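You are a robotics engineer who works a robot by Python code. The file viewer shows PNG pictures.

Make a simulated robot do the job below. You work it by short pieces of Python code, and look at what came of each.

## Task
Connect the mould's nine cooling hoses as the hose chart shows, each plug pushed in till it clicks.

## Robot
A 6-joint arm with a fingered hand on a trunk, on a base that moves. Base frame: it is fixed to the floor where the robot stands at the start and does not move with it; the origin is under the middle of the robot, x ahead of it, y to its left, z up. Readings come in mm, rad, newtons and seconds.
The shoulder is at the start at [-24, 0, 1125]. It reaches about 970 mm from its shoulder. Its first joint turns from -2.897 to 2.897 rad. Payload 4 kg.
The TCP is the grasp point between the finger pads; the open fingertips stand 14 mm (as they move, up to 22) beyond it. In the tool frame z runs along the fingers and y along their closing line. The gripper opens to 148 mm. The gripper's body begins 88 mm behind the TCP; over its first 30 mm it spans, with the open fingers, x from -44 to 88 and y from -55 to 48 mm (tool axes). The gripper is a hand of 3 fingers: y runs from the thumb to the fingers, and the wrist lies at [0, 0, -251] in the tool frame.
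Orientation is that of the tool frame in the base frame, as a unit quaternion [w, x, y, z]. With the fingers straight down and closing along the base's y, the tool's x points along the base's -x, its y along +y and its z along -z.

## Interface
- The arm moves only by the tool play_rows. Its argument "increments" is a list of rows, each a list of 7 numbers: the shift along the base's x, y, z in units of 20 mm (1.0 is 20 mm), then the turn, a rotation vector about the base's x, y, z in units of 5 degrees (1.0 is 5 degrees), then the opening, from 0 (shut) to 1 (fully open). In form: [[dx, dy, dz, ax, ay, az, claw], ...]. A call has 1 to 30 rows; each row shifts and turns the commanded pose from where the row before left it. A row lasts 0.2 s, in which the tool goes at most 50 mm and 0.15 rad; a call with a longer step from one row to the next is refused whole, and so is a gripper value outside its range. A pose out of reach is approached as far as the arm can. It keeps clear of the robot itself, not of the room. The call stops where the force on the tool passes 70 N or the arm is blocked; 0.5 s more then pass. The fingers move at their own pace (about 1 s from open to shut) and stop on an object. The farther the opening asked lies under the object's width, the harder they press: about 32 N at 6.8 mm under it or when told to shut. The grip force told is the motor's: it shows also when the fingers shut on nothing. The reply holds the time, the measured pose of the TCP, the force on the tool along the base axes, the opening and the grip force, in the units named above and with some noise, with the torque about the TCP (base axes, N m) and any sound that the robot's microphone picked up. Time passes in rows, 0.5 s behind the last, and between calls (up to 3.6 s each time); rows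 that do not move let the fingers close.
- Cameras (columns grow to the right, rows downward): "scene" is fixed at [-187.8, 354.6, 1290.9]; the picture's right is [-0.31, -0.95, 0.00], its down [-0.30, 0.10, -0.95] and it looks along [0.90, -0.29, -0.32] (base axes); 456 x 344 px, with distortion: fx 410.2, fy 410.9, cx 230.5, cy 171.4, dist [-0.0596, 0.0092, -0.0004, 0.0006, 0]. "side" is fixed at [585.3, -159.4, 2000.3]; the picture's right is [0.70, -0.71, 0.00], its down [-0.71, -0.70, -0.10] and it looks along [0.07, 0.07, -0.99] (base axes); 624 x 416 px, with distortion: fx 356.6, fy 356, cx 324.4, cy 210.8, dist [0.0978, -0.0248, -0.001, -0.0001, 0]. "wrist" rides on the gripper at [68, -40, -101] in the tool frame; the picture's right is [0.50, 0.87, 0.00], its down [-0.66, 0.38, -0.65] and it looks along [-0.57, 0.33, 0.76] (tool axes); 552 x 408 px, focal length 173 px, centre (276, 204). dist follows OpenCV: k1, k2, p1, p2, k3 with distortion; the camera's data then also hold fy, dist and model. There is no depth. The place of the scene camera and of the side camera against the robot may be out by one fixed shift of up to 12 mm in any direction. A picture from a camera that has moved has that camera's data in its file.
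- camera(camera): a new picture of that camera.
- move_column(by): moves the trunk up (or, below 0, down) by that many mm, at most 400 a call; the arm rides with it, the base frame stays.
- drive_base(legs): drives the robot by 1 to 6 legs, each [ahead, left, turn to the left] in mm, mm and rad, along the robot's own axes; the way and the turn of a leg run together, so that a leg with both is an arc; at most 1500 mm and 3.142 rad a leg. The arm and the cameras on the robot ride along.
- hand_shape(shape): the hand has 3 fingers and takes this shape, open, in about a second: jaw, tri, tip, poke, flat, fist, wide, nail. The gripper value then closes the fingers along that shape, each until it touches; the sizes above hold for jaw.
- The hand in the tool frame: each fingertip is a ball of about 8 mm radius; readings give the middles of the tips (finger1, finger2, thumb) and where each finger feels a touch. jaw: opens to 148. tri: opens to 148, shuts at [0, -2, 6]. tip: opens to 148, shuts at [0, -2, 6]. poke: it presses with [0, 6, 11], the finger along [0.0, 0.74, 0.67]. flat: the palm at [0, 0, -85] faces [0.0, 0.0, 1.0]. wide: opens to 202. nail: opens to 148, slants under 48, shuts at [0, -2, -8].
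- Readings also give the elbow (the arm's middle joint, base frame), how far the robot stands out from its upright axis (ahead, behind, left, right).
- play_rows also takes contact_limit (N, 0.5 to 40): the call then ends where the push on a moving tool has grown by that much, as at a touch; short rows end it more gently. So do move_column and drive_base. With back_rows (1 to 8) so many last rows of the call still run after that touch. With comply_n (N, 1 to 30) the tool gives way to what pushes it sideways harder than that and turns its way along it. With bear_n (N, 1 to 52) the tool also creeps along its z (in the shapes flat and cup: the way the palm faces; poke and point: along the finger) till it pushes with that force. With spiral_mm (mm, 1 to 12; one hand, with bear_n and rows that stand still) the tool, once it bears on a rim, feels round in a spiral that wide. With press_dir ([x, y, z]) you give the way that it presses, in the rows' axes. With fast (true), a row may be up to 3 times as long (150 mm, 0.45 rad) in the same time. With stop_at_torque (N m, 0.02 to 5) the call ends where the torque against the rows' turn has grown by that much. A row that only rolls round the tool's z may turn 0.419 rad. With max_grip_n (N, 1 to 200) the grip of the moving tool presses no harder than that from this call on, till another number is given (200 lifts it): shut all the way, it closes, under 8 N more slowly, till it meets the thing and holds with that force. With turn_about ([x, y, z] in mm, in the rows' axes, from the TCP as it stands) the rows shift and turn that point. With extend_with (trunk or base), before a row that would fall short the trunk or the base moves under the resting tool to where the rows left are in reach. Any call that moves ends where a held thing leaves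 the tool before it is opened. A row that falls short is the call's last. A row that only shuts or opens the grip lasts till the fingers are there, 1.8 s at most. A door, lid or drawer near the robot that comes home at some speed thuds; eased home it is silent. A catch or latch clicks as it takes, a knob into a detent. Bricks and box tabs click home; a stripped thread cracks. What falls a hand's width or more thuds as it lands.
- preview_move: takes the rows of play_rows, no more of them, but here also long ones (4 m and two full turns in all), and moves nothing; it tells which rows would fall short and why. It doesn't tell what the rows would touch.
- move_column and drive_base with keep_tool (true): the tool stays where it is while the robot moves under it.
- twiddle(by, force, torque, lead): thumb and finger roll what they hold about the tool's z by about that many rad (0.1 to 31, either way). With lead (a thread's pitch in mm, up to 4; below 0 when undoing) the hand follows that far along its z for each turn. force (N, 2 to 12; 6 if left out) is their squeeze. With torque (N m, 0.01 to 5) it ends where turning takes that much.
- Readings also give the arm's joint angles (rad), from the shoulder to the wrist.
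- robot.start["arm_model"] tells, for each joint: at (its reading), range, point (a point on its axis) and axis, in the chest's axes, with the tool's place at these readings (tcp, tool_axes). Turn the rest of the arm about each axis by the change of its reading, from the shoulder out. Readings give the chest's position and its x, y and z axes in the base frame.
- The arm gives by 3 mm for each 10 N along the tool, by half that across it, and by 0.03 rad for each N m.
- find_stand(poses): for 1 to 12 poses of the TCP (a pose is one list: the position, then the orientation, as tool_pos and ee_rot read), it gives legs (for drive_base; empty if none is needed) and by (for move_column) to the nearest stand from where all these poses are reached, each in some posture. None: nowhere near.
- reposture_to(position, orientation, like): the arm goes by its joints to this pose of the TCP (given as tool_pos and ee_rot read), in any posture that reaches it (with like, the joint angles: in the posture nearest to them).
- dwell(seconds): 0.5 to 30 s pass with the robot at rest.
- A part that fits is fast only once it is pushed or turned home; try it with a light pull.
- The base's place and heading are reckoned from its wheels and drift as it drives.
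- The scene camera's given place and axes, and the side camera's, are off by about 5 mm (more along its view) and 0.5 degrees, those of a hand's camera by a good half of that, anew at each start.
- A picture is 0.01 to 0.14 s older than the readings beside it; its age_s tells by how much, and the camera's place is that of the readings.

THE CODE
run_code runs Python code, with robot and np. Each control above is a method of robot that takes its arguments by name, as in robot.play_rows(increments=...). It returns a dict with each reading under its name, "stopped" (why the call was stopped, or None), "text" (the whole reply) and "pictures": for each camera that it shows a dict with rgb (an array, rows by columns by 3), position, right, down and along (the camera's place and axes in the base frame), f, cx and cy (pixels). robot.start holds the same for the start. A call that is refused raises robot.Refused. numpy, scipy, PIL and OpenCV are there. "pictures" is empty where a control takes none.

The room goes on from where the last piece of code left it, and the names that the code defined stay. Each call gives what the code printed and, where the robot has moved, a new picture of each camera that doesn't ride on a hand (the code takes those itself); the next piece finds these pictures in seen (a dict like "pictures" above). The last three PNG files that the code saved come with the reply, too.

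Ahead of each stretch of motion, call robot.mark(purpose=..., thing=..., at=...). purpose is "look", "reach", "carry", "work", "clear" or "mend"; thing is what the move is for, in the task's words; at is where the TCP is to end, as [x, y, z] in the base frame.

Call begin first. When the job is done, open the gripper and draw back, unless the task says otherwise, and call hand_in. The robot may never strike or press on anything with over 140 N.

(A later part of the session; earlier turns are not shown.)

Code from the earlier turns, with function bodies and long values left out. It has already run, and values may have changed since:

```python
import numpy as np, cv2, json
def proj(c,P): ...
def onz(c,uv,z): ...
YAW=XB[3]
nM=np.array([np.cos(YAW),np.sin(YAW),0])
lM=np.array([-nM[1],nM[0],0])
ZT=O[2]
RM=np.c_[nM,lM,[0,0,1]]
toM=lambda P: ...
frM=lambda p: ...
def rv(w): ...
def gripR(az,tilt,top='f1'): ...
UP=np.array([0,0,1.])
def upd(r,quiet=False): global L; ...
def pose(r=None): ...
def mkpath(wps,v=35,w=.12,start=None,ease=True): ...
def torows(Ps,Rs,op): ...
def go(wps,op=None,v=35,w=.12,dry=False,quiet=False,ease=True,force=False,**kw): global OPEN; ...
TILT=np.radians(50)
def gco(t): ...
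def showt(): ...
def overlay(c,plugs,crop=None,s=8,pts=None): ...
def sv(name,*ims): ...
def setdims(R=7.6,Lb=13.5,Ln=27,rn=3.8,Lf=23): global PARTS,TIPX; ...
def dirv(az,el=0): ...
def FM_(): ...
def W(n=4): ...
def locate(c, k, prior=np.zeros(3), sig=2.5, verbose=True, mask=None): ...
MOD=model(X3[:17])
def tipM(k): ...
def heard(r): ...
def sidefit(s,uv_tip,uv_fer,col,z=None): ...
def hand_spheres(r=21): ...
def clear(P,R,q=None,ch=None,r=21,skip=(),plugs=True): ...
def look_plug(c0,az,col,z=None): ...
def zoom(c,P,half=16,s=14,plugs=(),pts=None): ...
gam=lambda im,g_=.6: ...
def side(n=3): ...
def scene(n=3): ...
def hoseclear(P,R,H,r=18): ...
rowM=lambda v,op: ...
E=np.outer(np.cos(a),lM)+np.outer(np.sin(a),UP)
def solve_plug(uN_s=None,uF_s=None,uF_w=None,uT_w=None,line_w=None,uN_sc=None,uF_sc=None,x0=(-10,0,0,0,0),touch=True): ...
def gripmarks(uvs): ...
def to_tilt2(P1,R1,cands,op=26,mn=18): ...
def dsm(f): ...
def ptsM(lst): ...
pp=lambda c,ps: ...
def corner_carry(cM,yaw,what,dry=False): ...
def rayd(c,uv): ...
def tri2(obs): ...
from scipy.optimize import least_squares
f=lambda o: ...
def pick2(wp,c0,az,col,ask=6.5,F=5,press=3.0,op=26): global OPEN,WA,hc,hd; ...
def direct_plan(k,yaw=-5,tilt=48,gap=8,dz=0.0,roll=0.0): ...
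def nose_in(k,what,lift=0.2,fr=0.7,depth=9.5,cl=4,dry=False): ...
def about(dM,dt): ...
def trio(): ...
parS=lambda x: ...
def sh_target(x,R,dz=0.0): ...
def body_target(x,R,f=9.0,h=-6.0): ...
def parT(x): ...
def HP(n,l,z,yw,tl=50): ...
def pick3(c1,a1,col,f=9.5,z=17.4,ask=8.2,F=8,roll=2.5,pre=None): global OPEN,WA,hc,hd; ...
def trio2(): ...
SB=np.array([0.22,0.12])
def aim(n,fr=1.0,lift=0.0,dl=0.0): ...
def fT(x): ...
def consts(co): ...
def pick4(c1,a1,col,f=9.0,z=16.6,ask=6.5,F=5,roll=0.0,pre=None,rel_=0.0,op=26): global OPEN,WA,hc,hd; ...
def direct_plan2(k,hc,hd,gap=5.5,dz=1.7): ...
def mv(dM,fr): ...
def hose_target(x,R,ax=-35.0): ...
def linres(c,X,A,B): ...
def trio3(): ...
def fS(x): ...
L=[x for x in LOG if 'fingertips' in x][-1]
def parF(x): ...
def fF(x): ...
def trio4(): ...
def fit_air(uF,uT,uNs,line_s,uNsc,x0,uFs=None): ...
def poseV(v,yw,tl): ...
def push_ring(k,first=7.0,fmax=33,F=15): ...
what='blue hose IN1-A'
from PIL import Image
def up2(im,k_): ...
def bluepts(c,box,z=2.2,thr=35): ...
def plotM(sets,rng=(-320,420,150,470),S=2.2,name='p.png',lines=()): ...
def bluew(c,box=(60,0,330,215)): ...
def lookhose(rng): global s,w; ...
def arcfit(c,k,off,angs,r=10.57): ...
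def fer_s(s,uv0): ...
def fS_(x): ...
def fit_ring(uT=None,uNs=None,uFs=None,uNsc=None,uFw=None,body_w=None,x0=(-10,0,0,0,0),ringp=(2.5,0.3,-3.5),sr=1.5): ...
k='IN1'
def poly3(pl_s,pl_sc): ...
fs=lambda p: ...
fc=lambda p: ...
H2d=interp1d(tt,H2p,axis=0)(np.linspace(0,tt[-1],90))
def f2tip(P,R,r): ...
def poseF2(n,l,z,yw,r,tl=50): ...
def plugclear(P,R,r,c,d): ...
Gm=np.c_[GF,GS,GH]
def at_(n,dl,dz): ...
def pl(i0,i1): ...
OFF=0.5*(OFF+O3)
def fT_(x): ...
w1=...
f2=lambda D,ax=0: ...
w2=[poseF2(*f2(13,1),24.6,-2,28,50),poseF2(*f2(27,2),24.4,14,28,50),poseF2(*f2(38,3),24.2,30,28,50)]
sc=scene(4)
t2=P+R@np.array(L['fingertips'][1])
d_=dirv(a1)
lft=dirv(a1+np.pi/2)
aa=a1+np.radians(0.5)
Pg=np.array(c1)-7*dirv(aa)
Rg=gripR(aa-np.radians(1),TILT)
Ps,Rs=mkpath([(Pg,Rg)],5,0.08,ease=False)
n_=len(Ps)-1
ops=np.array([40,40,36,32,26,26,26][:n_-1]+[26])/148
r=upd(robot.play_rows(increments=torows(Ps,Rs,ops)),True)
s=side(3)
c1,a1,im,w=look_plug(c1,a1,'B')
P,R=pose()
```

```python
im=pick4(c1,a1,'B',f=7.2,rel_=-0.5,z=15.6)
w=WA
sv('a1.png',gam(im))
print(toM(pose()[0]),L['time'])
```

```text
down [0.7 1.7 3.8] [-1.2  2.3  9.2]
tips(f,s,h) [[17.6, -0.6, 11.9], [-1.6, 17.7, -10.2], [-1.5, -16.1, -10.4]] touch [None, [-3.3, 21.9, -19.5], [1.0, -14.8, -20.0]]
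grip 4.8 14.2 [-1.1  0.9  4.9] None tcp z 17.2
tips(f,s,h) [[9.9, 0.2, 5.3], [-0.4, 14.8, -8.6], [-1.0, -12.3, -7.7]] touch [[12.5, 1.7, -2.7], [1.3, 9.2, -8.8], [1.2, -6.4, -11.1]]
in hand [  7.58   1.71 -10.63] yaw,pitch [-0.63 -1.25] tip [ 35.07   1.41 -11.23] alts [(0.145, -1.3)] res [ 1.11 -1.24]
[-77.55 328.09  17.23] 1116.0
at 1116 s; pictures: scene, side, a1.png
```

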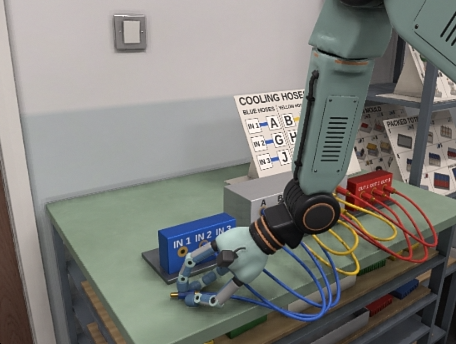

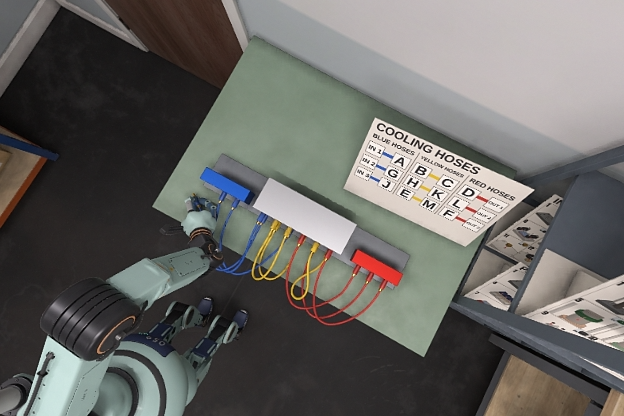

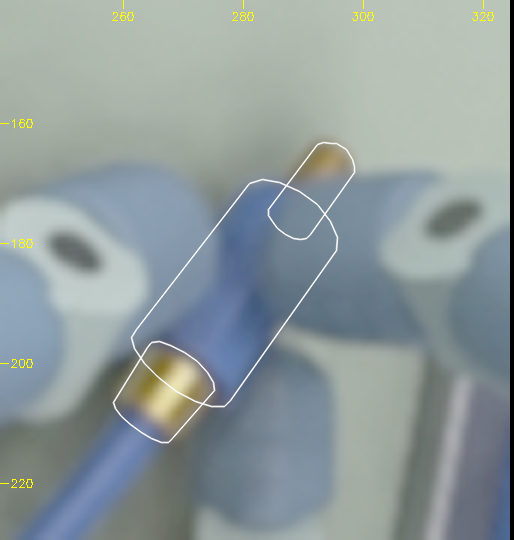

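```python
hd_p=Gm@np.array([0.994,-0.08,-0.07]); hd_p/=np.linalg.norm(hd_p); hc_p=Gm@np.array([6.9,0.3,-9.8])
R2=gripR(YAW+np.radians(-1),np.radians(53))
P2=MOD[k]+OFF-6*nM-1.0*lM+2.0*UP-R2@(hc_p+TIPX*hd_p); m2=toM(P2); print(m2,(R2@hd_p)@RM)
wp=[HP(-77.5,330,22.5,48,50),HP(-69,331,30,26,50.5),HP(-59,318,46,9,51.5),(P2+RM@np.array([-6,3.5,-1.5]),gripR(YAW+np.radians(1),np.radians(52.7))),(P2,R2)]
Ps,Rs,qs=go(wp,v=15,w=0.145,ease=False,dry=True)
print([(toM(p+r_@(hc_p+TIPX*hd_p)).round(0).tolist(),float(hoseclear(p,r_,H2d,15)[0])) for p,r_ in zip(Ps,Rs)])
robot.mark(purpose='carry',thing=what,at=P2.tolist())
r=go(wp,v=15,w=0.145,ease=False,quiet=True)
print(r['stopped'],toM(pose()[0]),FM_(),L['grip_width'],L['gripper_force'],L['time'],heard(r)); showt()
w=W(2); s=side(2); sc=scene(2)
hc,hd=hc_p,hd_p
OFFn=locate(w,k,OFF); print(OFFn@RM,'tip',tipM(k))
sv('c1.png',gam(overlay(w,[],(250,145,320,220),10),0.55),gam(zoom(sc,MOD[k]-24*nM,11,24),0.6),gam(zoom(s,MOD[k]-30*nM,12,26),0.7))
```

```text
[-44.98 301.93  60.46] [ 1.    0.06 -0.02]
rows 8 ikerr 0.0001 margin 0.29 maxstep 0.22 minJ6 0.80 qend [-0.08  0.7   2.25  0.29 -0.8   0.99]
[([-60.0, 357.0, 5.0], -11.1), ([-56.0, 357.0, 11.0], -8.2), ([-51.0, 355.0, 14.0], -2.6), ([-44.0, 351.0, 16.0], -0.9), ([-38.0, 347.0, 19.0], 1.1), ([-32.0, 338.0, 26.0], 2.6), ([-25.0, 326.0, 35.0], 6.5), ([-20.0, 314.0, 45.0], 9.1), ([-10.0, 303.0, 51.0], 7.2)]
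None [-44.12 301.66  59.23] [ 0.1  -0.35  0.1 ] 13.5 3.0 1118.2 []
tips(f,s,h) [[9.9, 0.2, 5.3], [0.7, 15.2, -8.1], [0.1, -12.8, -9.0]] touch [[10.4, 0.2, -2.1], [0.9, 9.7, -8.6], [0.9, -6.4, -8.6]]
rings [('IN1', [2.7, 1.7], np.float64(10.67), 25)] off M [-4.22  2.51  1.4 ] res 0.0 dP [-1.7  -1.72  1.47]
[-4.22  2.51  1.4 ] tip [-5.19 -1.12  0.61]
at 1119 s; pictures: scene, side, c1.png
```

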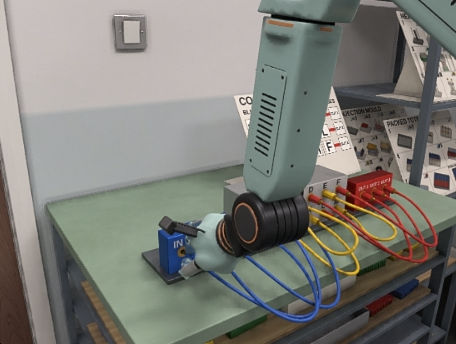

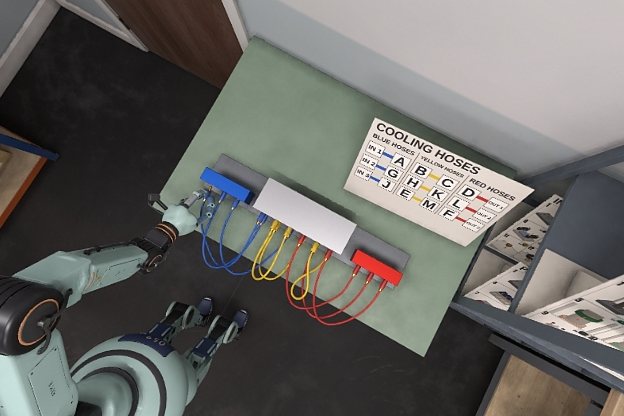

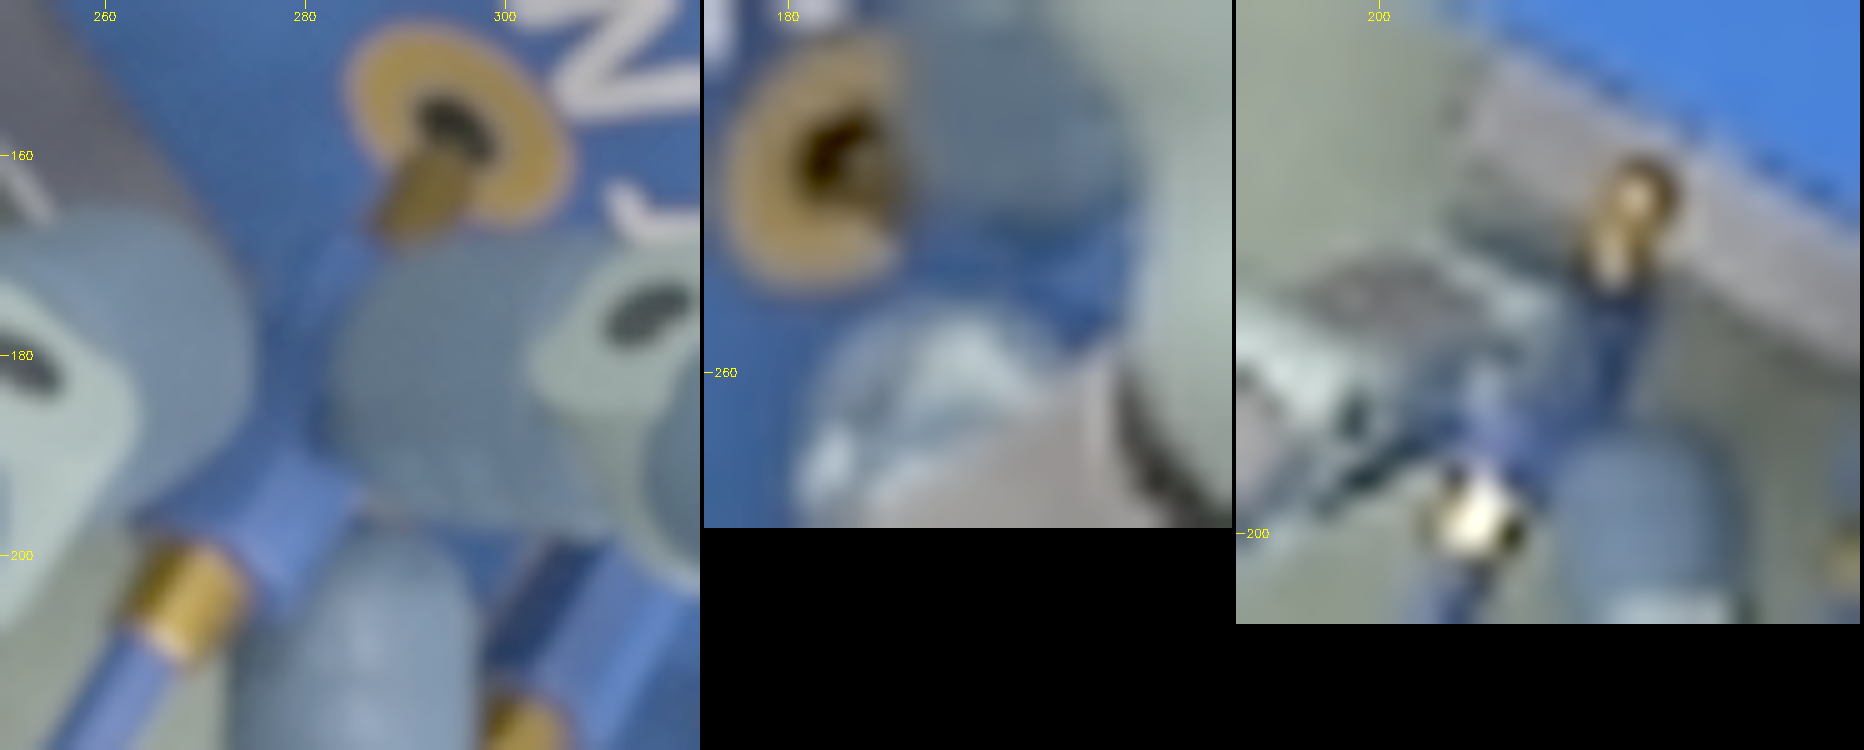

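```python
OFF=0.4*OFF+0.6*OFFn
hc,hd=solve_plug(np.array([209.65,187.96])+SB,np.array([203.7,199.5])+SB,(268.3,204.8),(292.9,162.2),x0=(-6,0,0,0.06,0))
P,R=pose(); c=P+R@hc; d=R@hd
sv('c2.png',gam(overlay(w,[(c,d)],(250,145,320,220),10,np.vstack([proj(w,MOD[k]+OFF+10.5*E),proj(w,MOD[k]+OFF+3.7*E)])),0.55),gam(zoom(sc,MOD[k]-24*nM,11,24,plugs=[(c-OFF,d)]),0.6),gam(zoom(s,MOD[k]-30*nM,12,26,plugs=[(c-OFF,d)]),0.7))
# room of the top finger against the face at depth
sp=hand_spheres(14); print('front extent',max(((R@sp[i,:3])@nM+sp[i,3]) for i in range(10)),'tip ahead',(R@(hc+TIPX*hd))@nM)
```

```text
tip [-6.  -0.2  1.1] yaw,pitch [ 5.5 -1.2] res [ 0.6 -0.8  1.6 -0.8  0.1  1.3  0.   0.5 -0.1  2.  -0.5] sd [0.4 0.5 0.7]
in hand [ 6.4  0.1 -9.2] [ 0.99 -0.11 -0.07]
front extent 21.809846668912044 tip ahead 34.147684788306584
at 1119 s; pictures: c2.png
```

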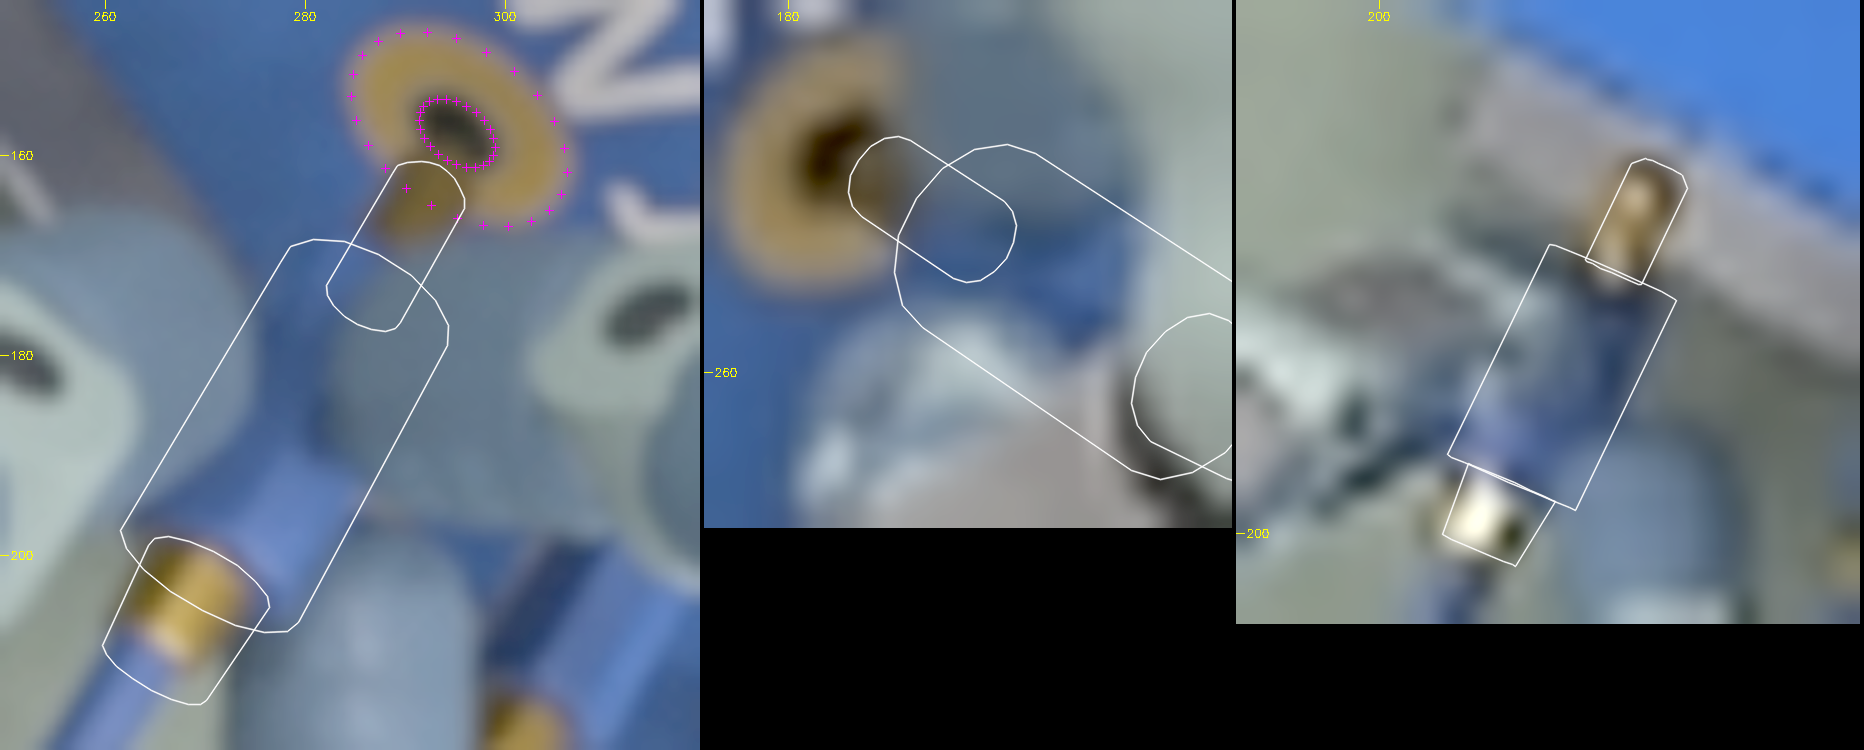

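```python
P,R=pose(); d=R@hd; dt_=dirv(YAW+np.radians(2.5),np.radians(-0.5)); R1=rv(np.cross(d,dt_))@R
wp=[at_(-2.0,-0.3,0.5),at_(3.6,-0.3,0.4)]
robot.mark(purpose='work',thing=what,at=at_(10,0,0)[0].tolist())
r=go(wp,v=3.6,w=0.06,ease=False,quiet=True)
print(r['stopped'],toM(pose()[0]),FM_(),L['grip_width'],L['gripper_force'],L['time'],heard(r),'tip',tipM(k)); showt()
w=W(3); s=side(3); sc=scene(2)
u1=fer_s(s,(205,197)); print(u1,toM(onz(s,u1,MOD[k][2])))
sv('c1.png',gam(overlay(w,[],(250,145,320,220),10),0.55),gam(zoom(sc,MOD[k]-24*nM,11,24),0.6),gam(zoom(s,MOD[k]-30*nM,12,26),0.7))
O2=arcfit(w,k,OFF,np.arange(-45,135,7.5))
sv('c2.png',gam(overlay(w,[],(277,150,309,176),24),0.45),gam(overlay(w,[],(277,150,309,176),24,np.vstack([proj(w,MOD[k]+O2+3.7*E),proj(w,MOD[k]+O2+10.57*E)])),0.45))
```

```text
None [-36.31 301.89  57.83] [-3.27 -0.78 -1.4 ] 12.8 3.4 1119.7 [] tip [ 2.03 -1.88  0.14]
tips(f,s,h) [[9.6, 0.1, 6.2], [0.7, 14.7, -8.5], [-0.1, -12.7, -10.1]] touch [None, [-0.3, 9.7, -8.3], [1.6, -6.4, -9.5]]
[205.16 197.4 ] [-44.88 299.29  47.34]
24 [-0.84 -0.5 ] 0.7 [-0.7  -0.38 10.43]
at 1120 s; pictures: scene, side, c1.png, c2.png
```

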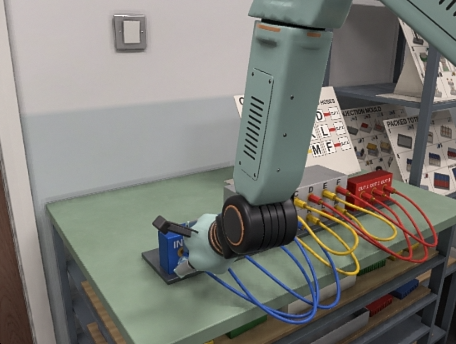

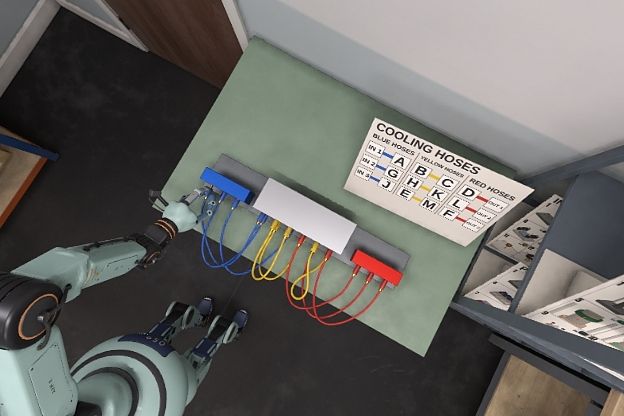

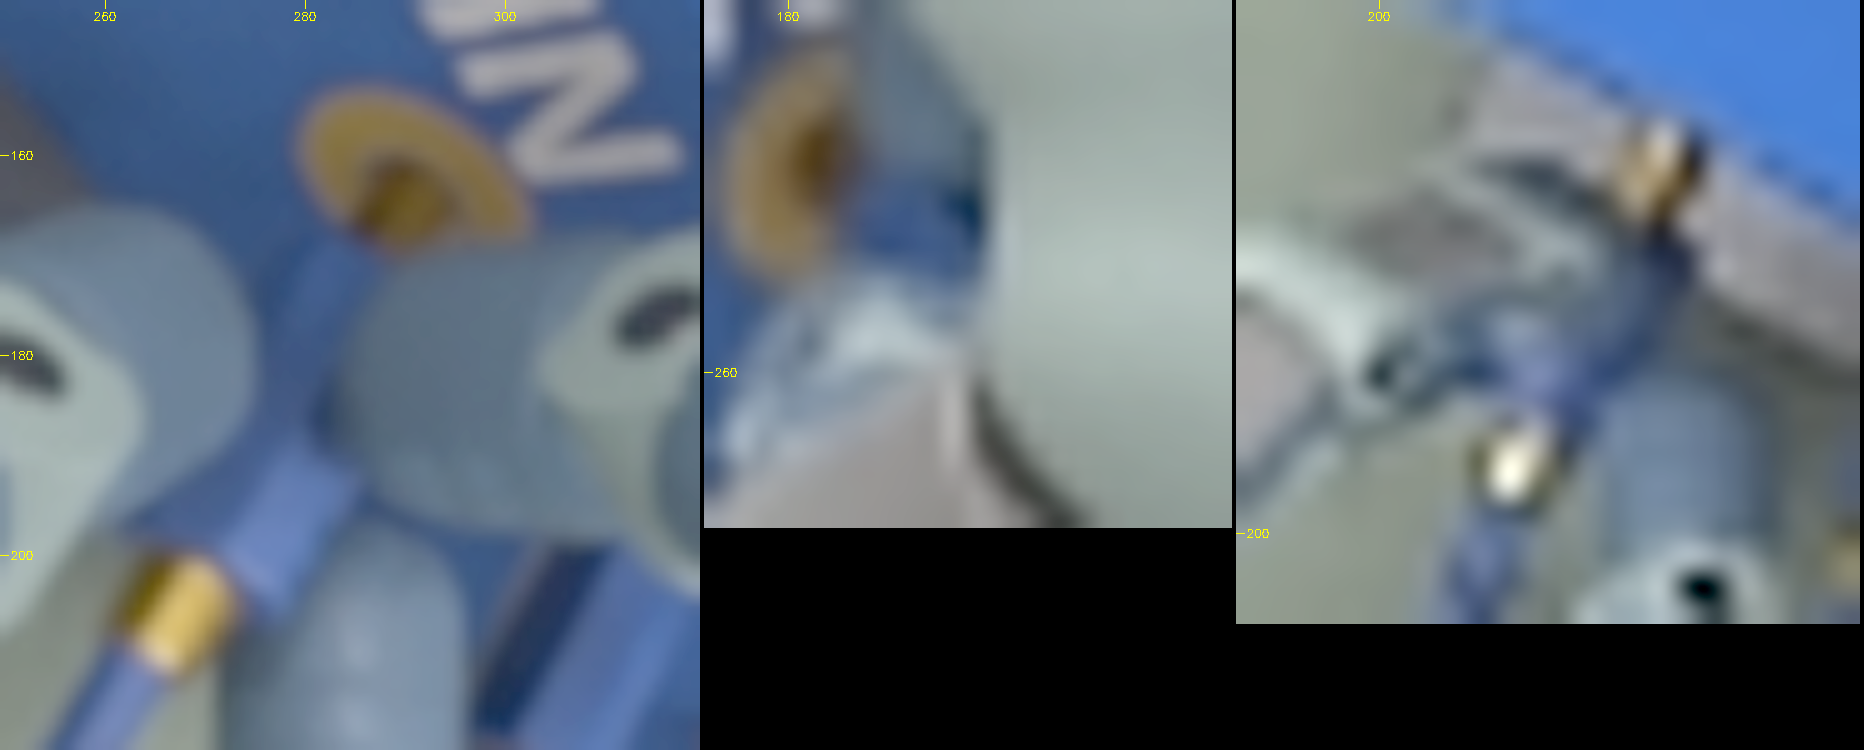

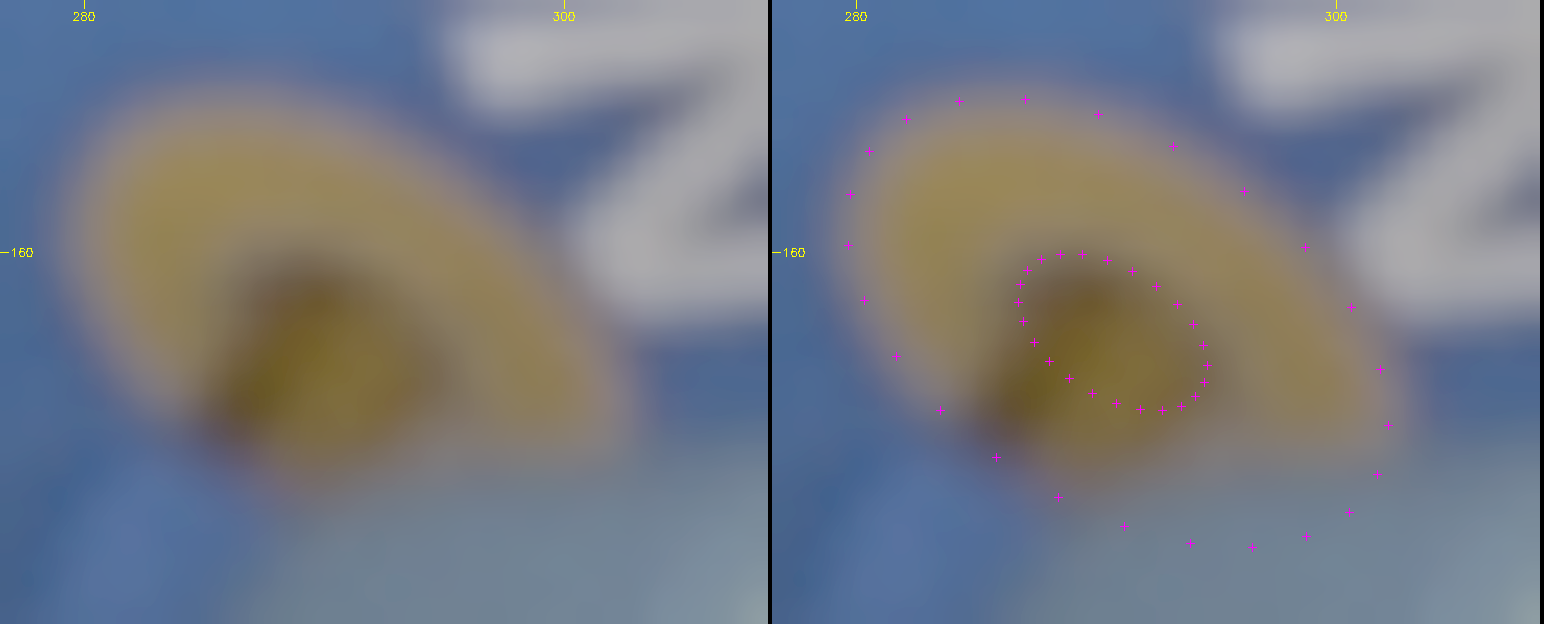

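```python
OPEN=0.0
rows=[rowM([0.8,0.3,0],0.0),rowM([2.5,0.4,0],0.0),rowM([3.3,0.4,0],0.0),rowM([3.4,0.2,0],0.0)]
r=upd(robot.play_rows(increments=rows,max_grip_n=15),True)
print(r['stopped'],toM(pose()[0]),FM_(),L['grip_width'],L['gripper_force'],L['time'],heard(r),'tip',tipM(k)); showt()
w=W(3); s=side(3); sc=scene(2)
u1=fer_s(s,(206,196)); print(u1,toM(onz(s,u1,MOD[k][2])))
sv('c1.png',gam(overlay(w,[],(245,145,320,230),9),0.55),gam(zoom(sc,MOD[k]-24*nM,11,24),0.6),gam(zoom(s,MOD[k]-30*nM,12,26),0.7))
```

```text
stopped in row 4: the held thing left the tool; the commanded pose is now the measured one [-24.26 304.37  57.23] [-0.73  0.01  0.4 ] 4.6 15.3 1121.7 [] tip [14.1   0.61 -0.4 ]
tips(f,s,h) [[7.0, -1.4, 0.3], [0.2, 4.8, -5.8], [-0.2, -7.5, -5.0]] touch []
[203.44 195.73] [-42.92 306.43  47.34]
at 1122 s; pictures: scene, side, c1.png
```

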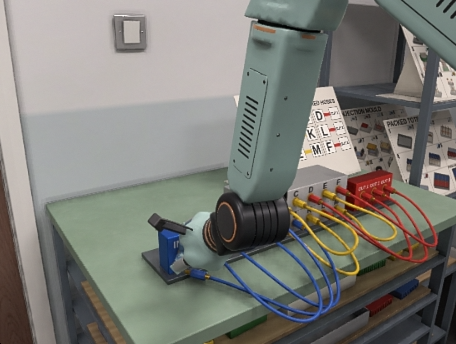

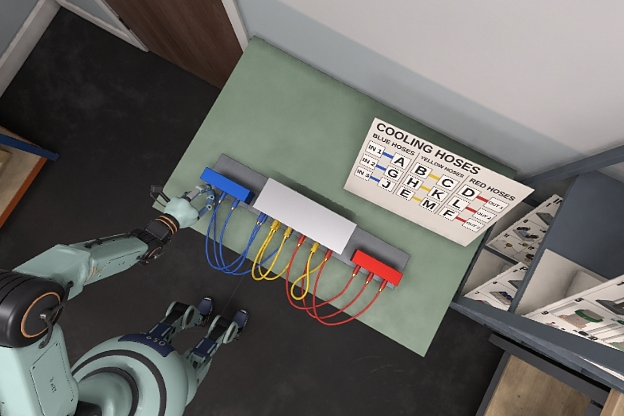

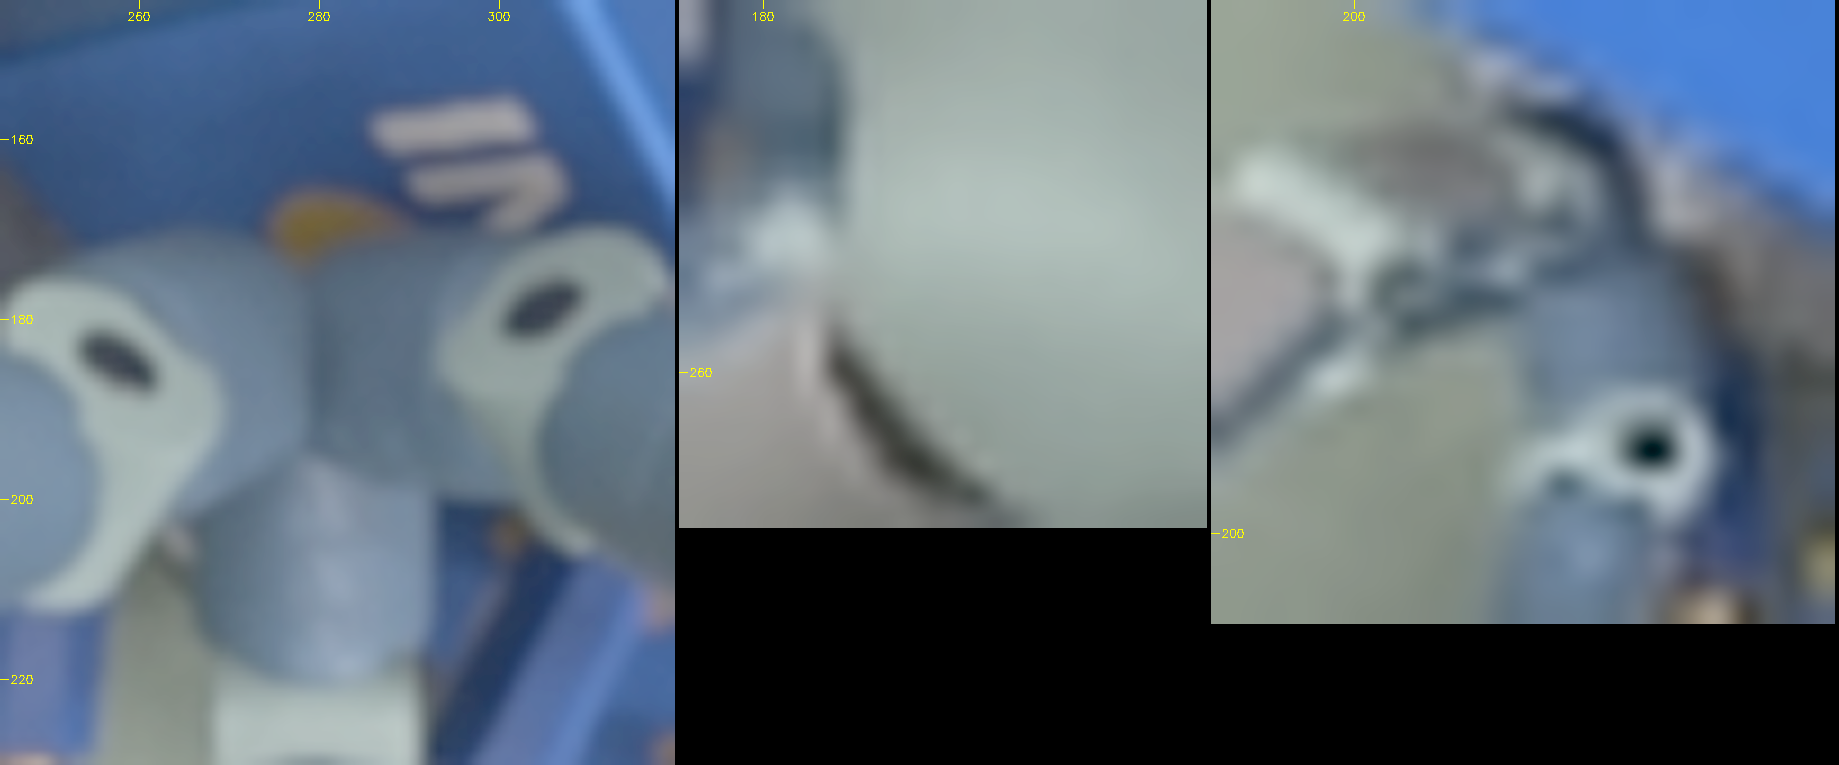

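```python
w=W(6); s=side(6); sc=scene(6)
sv('c3.png',gam(overlay(w,[],(205,140,300,290),5),0.55),gam(zoom(sc,frM(np.array([-40,290,10.])),24,14),0.6),gam(zoom(s,frM(np.array([-45,290,10.])),16,20),0.7))
Image.fromarray(up2(gam(sc['rgb'])[220:344,150:360],5)).save('a_scene.png')
Image.fromarray(up2(gam(s['rgb'])[160:300,140:300],6)).save('a_side.png')
```

```text
at 1122 s; pictures: c3.png, a_scene.png, a_side.png
```

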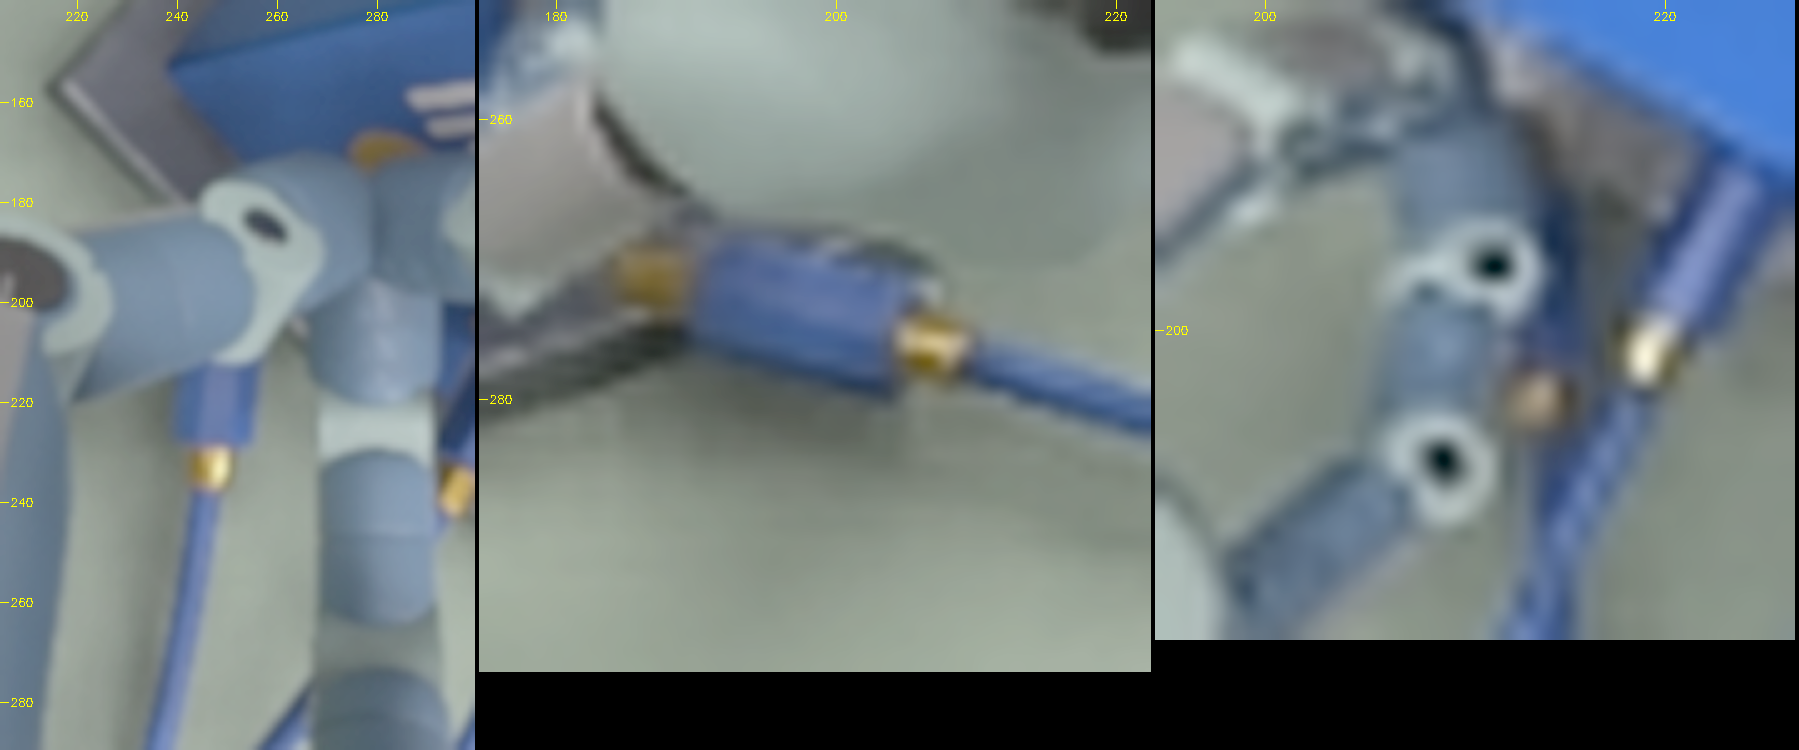

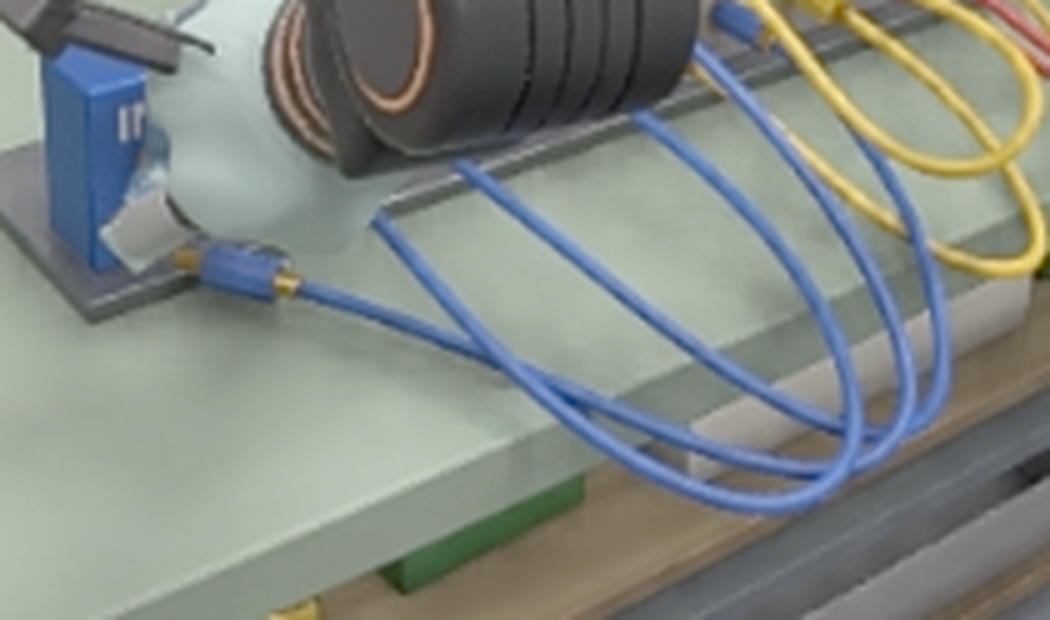

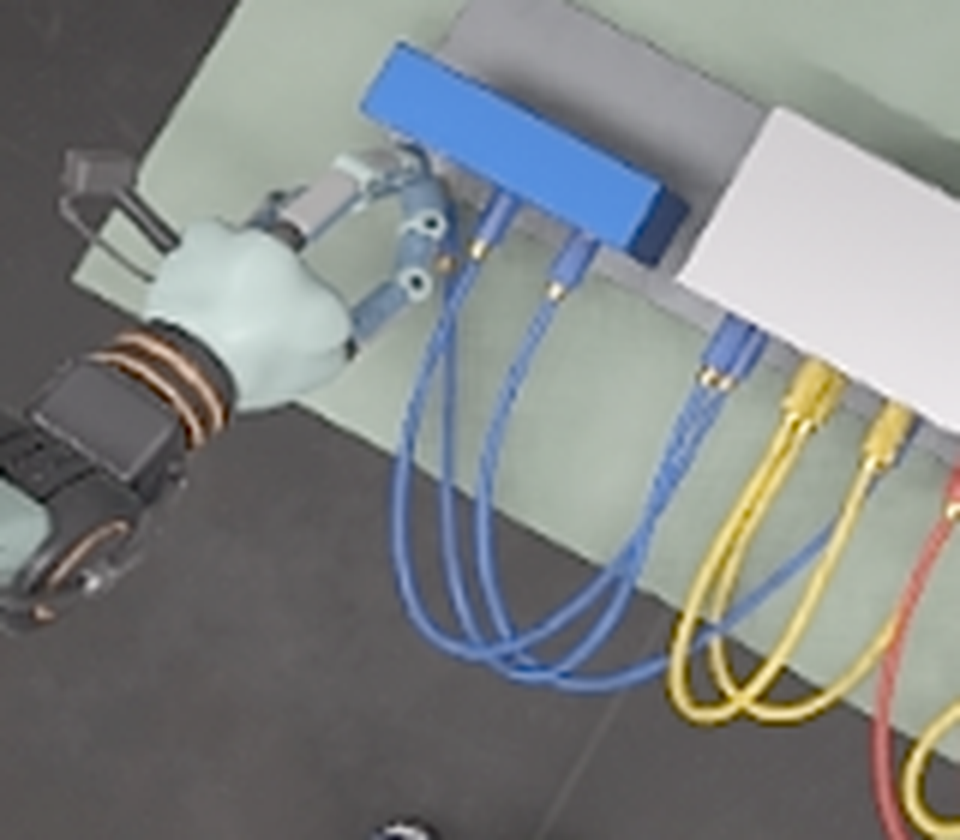

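```python
def fT_(x):
    c=frM(x[:3]); d=dirv(YAW+x[3],x[4]); r_=list((proj(w,c-18*d)[0]-(246.5,233.1))/0.8)+[linres(w,c+5*d,(246.5,233.1),(248.3,214))/0.8]
    r_+=list((proj(s,c-OFF-18*d)[0]-np.array((213.75,203.6))-SB)/0.3)
    r_+=list((proj(sc,c-OFF-18*d)[0]-(206.9,276.3))/0.35)+list((proj(sc,c-OFF+20.8*d)[0]-(186.7,271.3))/0.4)+[(x[2]+20.8*np.sin(x[4])-13.9)/0.7]
    return r_
o=least_squares(fT_,[-38,291,13,0.6,0.03]); xT=o.x; print(xT[:3].round(1),np.degrees(xT[3:]).round(1),o.fun.round(1))
cT=frM(xT[:3]); dT=dirv(YAW+xT[3],xT[4]); print('tip',toM(cT+TIPX*dT),'ferrule',toM(cT-18*dT))
aT=xT[3]; dTh=dirv(YAW+aT); lT=dirv(YAW+aT+np.pi/2)
for ax in (-16,-20,-24):
  for yw in (-20,-26,-32):
    for r_,tl in ((28,52),(32,52)):
        t0=toM(cT+ax*dTh-(16.3 if ax>-19 else 14)*lT)
        P_,R_=poseF2(t0[0],t0[1],25+(r_-28)*0.4,yw,r_,tl); cl=clear(P_-OFF*np.array([1,1,0]),R_,r=r_)
        print(ax,yw,r_,toM(P_).round(0),{k_:(round(float(v_[0]),1),v_[1]) for k_,v_ in cl.items() if v_[0]<8},[float(x) for x in hoseclear(P_,R_,H2d,r_)[:2]],[(float(a),b) for a,b in plugclear(P_,R_,r_,cT,dT)])
```

```text
[-39.2 291.9  13.6] [36.9  2.1] [-0.4 -0.7 -1.   0.  -1.4  0.2 -0.5  1.8  0.5  0.7]
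tip [-17.2  308.41  14.66] ferrule [-53.58 281.14  12.96]
-16 -20 28 [-30. 291.  25.] {'blue': (-3.6, 3), 'plate': (-2.0, 20), 'table': (2.4, 11)} [-3.3, 16.0] [(-0.5, 20), (1.2, 10), (0.8, 12), (-5.1, 14)]
-16 -20 32 [-28. 294.  27.] {'blue': (-8.2, 3), 'plate': (-3.9, 20), 'table': (2.4, 11)} [-2.3, 16.0] [(3.4, 20), (1.2, 10), (0.8, 12), (-4.9, 14)]
-16 -26 28 [-28. 289.  25.] {'blue': (-4.9, 3), 'plate': (-5.2, 20), 'table': (2.4, 11), 'plugIN2': (4.8, 1)} [1.2, 16.0] [(-4.3, 20), (1.2, 10), (-0.6, 12), (-6.1, 14)]
-16 -26 32 [-25. 292.  27.] {'blue': (-9.8, 3), 'plate': (-5.2, 20), 'table': (2.4, 11), 'plugIN2': (6.5, 0)} [2.2, 16.0] [(0.6, 20), (1.2, 10), (-0.6, 12), (-5.9, 14)]
-16 -32 28 [-26. 288.  25.] {'blue': (-5.9, 3), 'plate': (-5.2, 20), 'table': (2.4, 11), 'plugIN2': (1.2, 1)} [5.8, 16.0] [(-6.1, 20), (1.2, 10), (-1.9, 12), (-6.2, 14)]
-16 -32 32 [-23. 290.  27.] {'blue': (-10.0, 3), 'plate': (-5.2, 20), 'table': (2.4, 11), 'plugIN2': (2.5, 0)} [6.8, 16.0] [(0.4, 20), (1.2, 10), (-1.9, 12), (-5.9, 14)]
-20 -20 28 [-35. 290.  25.] {'blue': (1.0, 3), 'plate': (2.3, 20), 'table': (2.4, 11), 'plugIN2': (7.6, 1)} [-4.3, 16.0] [(1.6, 20), (0.5, 20), (-0.3, 11), (-5.9, 14)]
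-20 -20 32 [-33. 293.  27.] {'blue': (-3.7, 3), 'plate': (0.0, 20), 'table': (2.4, 11)} [-3.2, 16.0] [(5.3, 20), (1.0, 10), (-0.3, 11), (-5.6, 14)]
-20 -26 28 [-33. 289.  25.] {'blue': (-0.3, 3), 'plate': (-2.1, 20), 'table': (2.4, 11), 'plugIN2': (4.2, 1)} [0.3, 16.0] [(-2.4, 20), (1.0, 10), (-1.1, 11), (-6.1, 13)]
-20 -26 32 [-30. 291.  27.] {'blue': (-5.2, 3), 'plate': (-4.5, 20), 'table': (2.4, 11), 'plugIN2': (6.0, 0)} [1.5, 16.0] [(0.7, 20), (1.0, 10), (-1.1, 11), (-6.1, 13)]
-20 -32 28 [-31. 287.  25.] {'blue': (-1.3, 3), 'plate': (-5.1, 20), 'table': (2.4, 11), 'plugIN2': (0.7, 1)} [5.1, 16.0] [(-6.1, 20), (1.0, 10), (-1.8, 11), (-8.1, 13)]
-20 -32 32 [-28. 290.  27.] {'blue': (-6.3, 3), 'plate': (-5.2, 20), 'table': (2.4, 11), 'plugIN2': (1.9, 0)} [6.1, 16.0] [(-2.4, 20), (1.0, 10), (-1.8, 11), (-8.1, 13)]
-24 -20 28 [-38. 288.  25.] {'blue': (4.2, 3), 'plate': (5.4, 20), 'table': (2.4, 11), 'plugIN2': (5.2, 1)} [-6.8, 16.0] [(1.5, 20), (-1.9, 20), (1.5, 10), (-5.7, 14)]
-24 -20 32 [-36. 291.  27.] {'blue': (-0.5, 3), 'plate': (3.1, 20), 'table': (2.4, 11), 'plugIN2': (7.6, 0)} [-5.7, 16.0] [(5.2, 20), (4.1, 10), (1.5, 10), (-5.5, 14)]
-24 -26 28 [-36. 286.  25.] {'blue': (2.9, 3), 'plate': (0.9, 20), 'table': (2.4, 11), 'plugIN2': (1.8, 1)} [-2.1, 16.0] [(-2.5, 20), (-2.8, 20), (1.5, 11), (-6.1, 13)]
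-24 -26 32 [-33. 289.  27.] {'blue': (-2.0, 3), 'plate': (-1.9, 20), 'table': (2.4, 11), 'plugIN2': (3.6, 0)} [-1.0, 16.0] [(0.5, 20), (4.0, 20), (1.4, 11), (-6.0, 13)]
-24 -32 28 [-34. 285.  25.] {'blue': (1.9, 3), 'plate': (-3.2, 20), 'table': (2.4, 11), 'plugIN2': (-1.7, 1)} [2.7, 16.0] [(-6.2, 20), (-0.9, 20), (0.8, 11), (-8.0, 13)]
-24 -32 32 [-31. 287.  27.] {'blue': (-3.1, 3), 'plate': (-5.2, 20), 'table': (2.4, 11), 'plugIN2': (-0.5, 0)} [3.7, 16.0] [(-4.2, 20), (4.1, 10), (0.8, 11), (-8.0, 13)]
at 1122 s; pictures: none, as the robot has not moved
```

```python
t0=toM(cT-22.5*dTh-13.5*lT); print('finger2 start',t0)
Pa,Ra=poseF2(t0[0],t0[1],25.6,-20,29,52.5)
w1=[HP(-38,301,54,-10,53),(Pa+RM@np.array([-5,3,17.]),gripR(YAW+np.radians(-18),np.radians(53))),(Pa+RM@np.array([-1,0,7.]),Ra),(Pa,Ra)]
u=np.array([-np.sin(np.radians(30)),np.cos(np.radians(30))])
f2=lambda D: t0[:2]+D*u
w2=[poseF2(*f2(14),25.2,-10,29,51),poseF2(*f2(29),24.8,4,29,50),poseF2(*f2(42),24.6,20,29,50),poseF2(-66,315,24.6,32,29,50)]
Ps,Rs,qs=go(w1+w2,v=7.5,w=0.09,dry=True)
ops=np.array([7 if toM(p)[0]>-33 and toM(p)[2]>50 else (24 if toM(p)[2]>50 else 41) for p in Ps[1:]])
for p,r_,o_ in list(zip(Ps[1:],Rs[1:],ops)):
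    rr=8+0.5*o_; cl=clear(p-OFF*np.array([1,1,0]),r_,r=rr); print(toM(p).round(0),o_,{k_:(round(float(v_[0]),1),v_[1]) for k_,v_ in cl.items() if v_[0]<8},[float(x) for x in hoseclear(p,r_,H2d,rr)[:2]],[(float(a),b) for a,b in plugclear(p,r_,rr,cT,dT)])
```

```text
finger2 start [-49.1  267.63  13.63]
rows 19 ikerr 0.0000 margin 0.29 maxstep 0.13 minJ6 0.78 qend [ 0.1   0.77  2.23 -0.54 -0.82  1.1 ]
[-27. 304.  57.] 7 {'blue': (3.1, 3), 'plugIN2': (5.5, 13)} [6.8, 14.0] [(23.7, 10), (19.7, 10), (23.5, 13), (28.5, 13)]
[-33. 303.  56.] 7 {'plugIN2': (7.2, 13)} [8.0, 15.0] [(23.4, 10), (18.6, 10), (22.1, 13), (25.9, 13)]
[-38. 300.  53.] 24 {'plugIN2': (6.1, 12)} [1.6, 13.0] [(21.6, 20), (13.2, 10), (16.1, 11), (19.0, 12)]
[-41. 296.  48.] 41 {'blue': (6.7, 2), 'plugIN2': (6.6, 10)} [-6.2, 14.0] [(17.3, 20), (7.5, 10), (9.1, 10), (11.2, 13)]
[-42. 292.  41.] 41 {'blue': (7.9, 3)} [-6.4, 14.0] [(11.1, 20), (5.0, 10), (3.7, 10), (4.8, 13)]
[-39. 290.  35.] 41 {'blue': (4.8, 3)} [-6.6, 15.0] [(4.7, 20), (1.6, 20), (1.4, 10), (-0.0, 13)]
[-37. 290.  28.] 41 {'blue': (3.2, 3), 'plate': (5.1, 20), 'table': (5.1, 11), 'plugIN2': (7.4, 0)} [-5.5, 16.0] [(2.2, 20), (-0.1, 20), (0.4, 11), (-4.1, 13)]
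[-39. 293.  25.] 41 {'blue': (4.0, 3), 'plate': (7.3, 20), 'table': (2.6, 21)} [-5.5, 16.0] [(6.9, 20), (0.4, 10), (-1.4, 11), (-5.7, 14)]
[-43. 298.  25.] 41 {'blue': (7.8, 3), 'table': (2.5, 21)} [-3.3, 16.0] [(15.2, 20), (-1.1, 10), (-7.1, 10), (-10.0, 13)]
[-48. 304.  25.] 41 {'table': (2.5, 21)} [-1.1, 16.0] [(17.7, 0), (-1.5, 10), (-8.0, 10), (-9.2, 12)]
[-53. 310.  25.] 41 {'table': (2.4, 21)} [-0.0, 16.0] [(18.2, 0), (-2.3, 10), (-5.7, 10), (-5.4, 13)]
[-57. 315.  25.] 41 {'table': (2.3, 21)} [1.0, 16.0] [(21.1, 0), (-0.9, 10), (-1.1, 11), (-1.8, 13)]
[-62. 319.  25.] 41 {'table': (2.3, 11)} [1.6, 16.0] [(25.5, 0), (2.8, 10), (2.7, 11), (1.2, 13)]
[-67. 323.  25.] 41 {'table': (2.2, 11)} [1.8, 16.0] [(29.7, 10), (7.1, 10), (6.7, 11), (4.1, 13)]
[-72. 326.  25.] 41 {'table': (2.1, 11)} [2.0, 16.0] [(31.7, 10), (10.9, 11), (9.2, 12), (6.5, 13)]
[-74. 330.  25.] 41 {'table': (2.1, 11)} [2.4, 16.0] [(32.1, 10), (12.0, 11), (9.9, 13), (7.9, 13)]
[-76. 334.  25.] 41 {'table': (2.1, 11)} [3.8, 16.0] [(31.5, 10), (11.3, 12), (8.5, 13), (9.0, 13)]
[-76. 337.  25.] 41 {'table': (2.1, 11)} [5.7, 16.0] [(30.7, 10), (9.5, 13), (7.8, 13), (10.0, 13)]
[-75. 339.  25.] 41 {'table': (2.1, 11)} [6.8, 16.0] [(29.8, 11), (8.2, 13), (7.8, 13), (10.1, 14)]
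at 1122 s; pictures: none, as the robot has not moved
```

```python
Ps,Rs=mkpath(w1,7.5,0.09,ease=True)
ops=np.array([4.6 if toM(p)[0]>-35 and toM(p)[2]>52 else (24 if toM(p)[2]>51 else 41) for p in Ps[1:]]); print(ops,[toM(p).round(0).tolist() for p in Ps])
ops[ops<5]=0
OPEN=41/148
robot.mark(purpose='mend',thing=what,at=w2[-1][0].tolist())
r=upd(robot.play_rows(increments=torows(Ps,Rs,ops/148),max_grip_n=5),True)
print(r['stopped'],toM(pose()[0]),FM_(),L['grip_width'],heard(r)); showt()
w=W(3); s=side(3)
sv('c1.png',gam(overlay(w,[],(215,115,345,275),5),0.55),gam(zoom(s,frM(np.array([-55,285,10.])),22,14),0.7))
```

```text
[ 4.6  4.6 24.  41.  41.  41.  41.  41.  41. ] [[-24.0, 304.0, 57.0], [-27.0, 304.0, 57.0], [-32.0, 304.0, 56.0], [-38.0, 301.0, 54.0], [-40.0, 297.0, 50.0], [-41.0, 294.0, 45.0], [-41.0, 292.0, 39.0], [-38.0, 290.0, 33.0], [-37.0, 290.0, 28.0], [-37.0, 290.0, 26.0]]
None [-37.31 290.06  26.13] [ 0.19 -0.06  0.5 ] 40.3 []
tips(f,s,h) [[22.8, 0.3, 17.8], [-4.1, 26.4, -15.8], [-4.6, -24.4, -14.2]] touch []
at 1124 s; pictures: scene, side, c1.png
```

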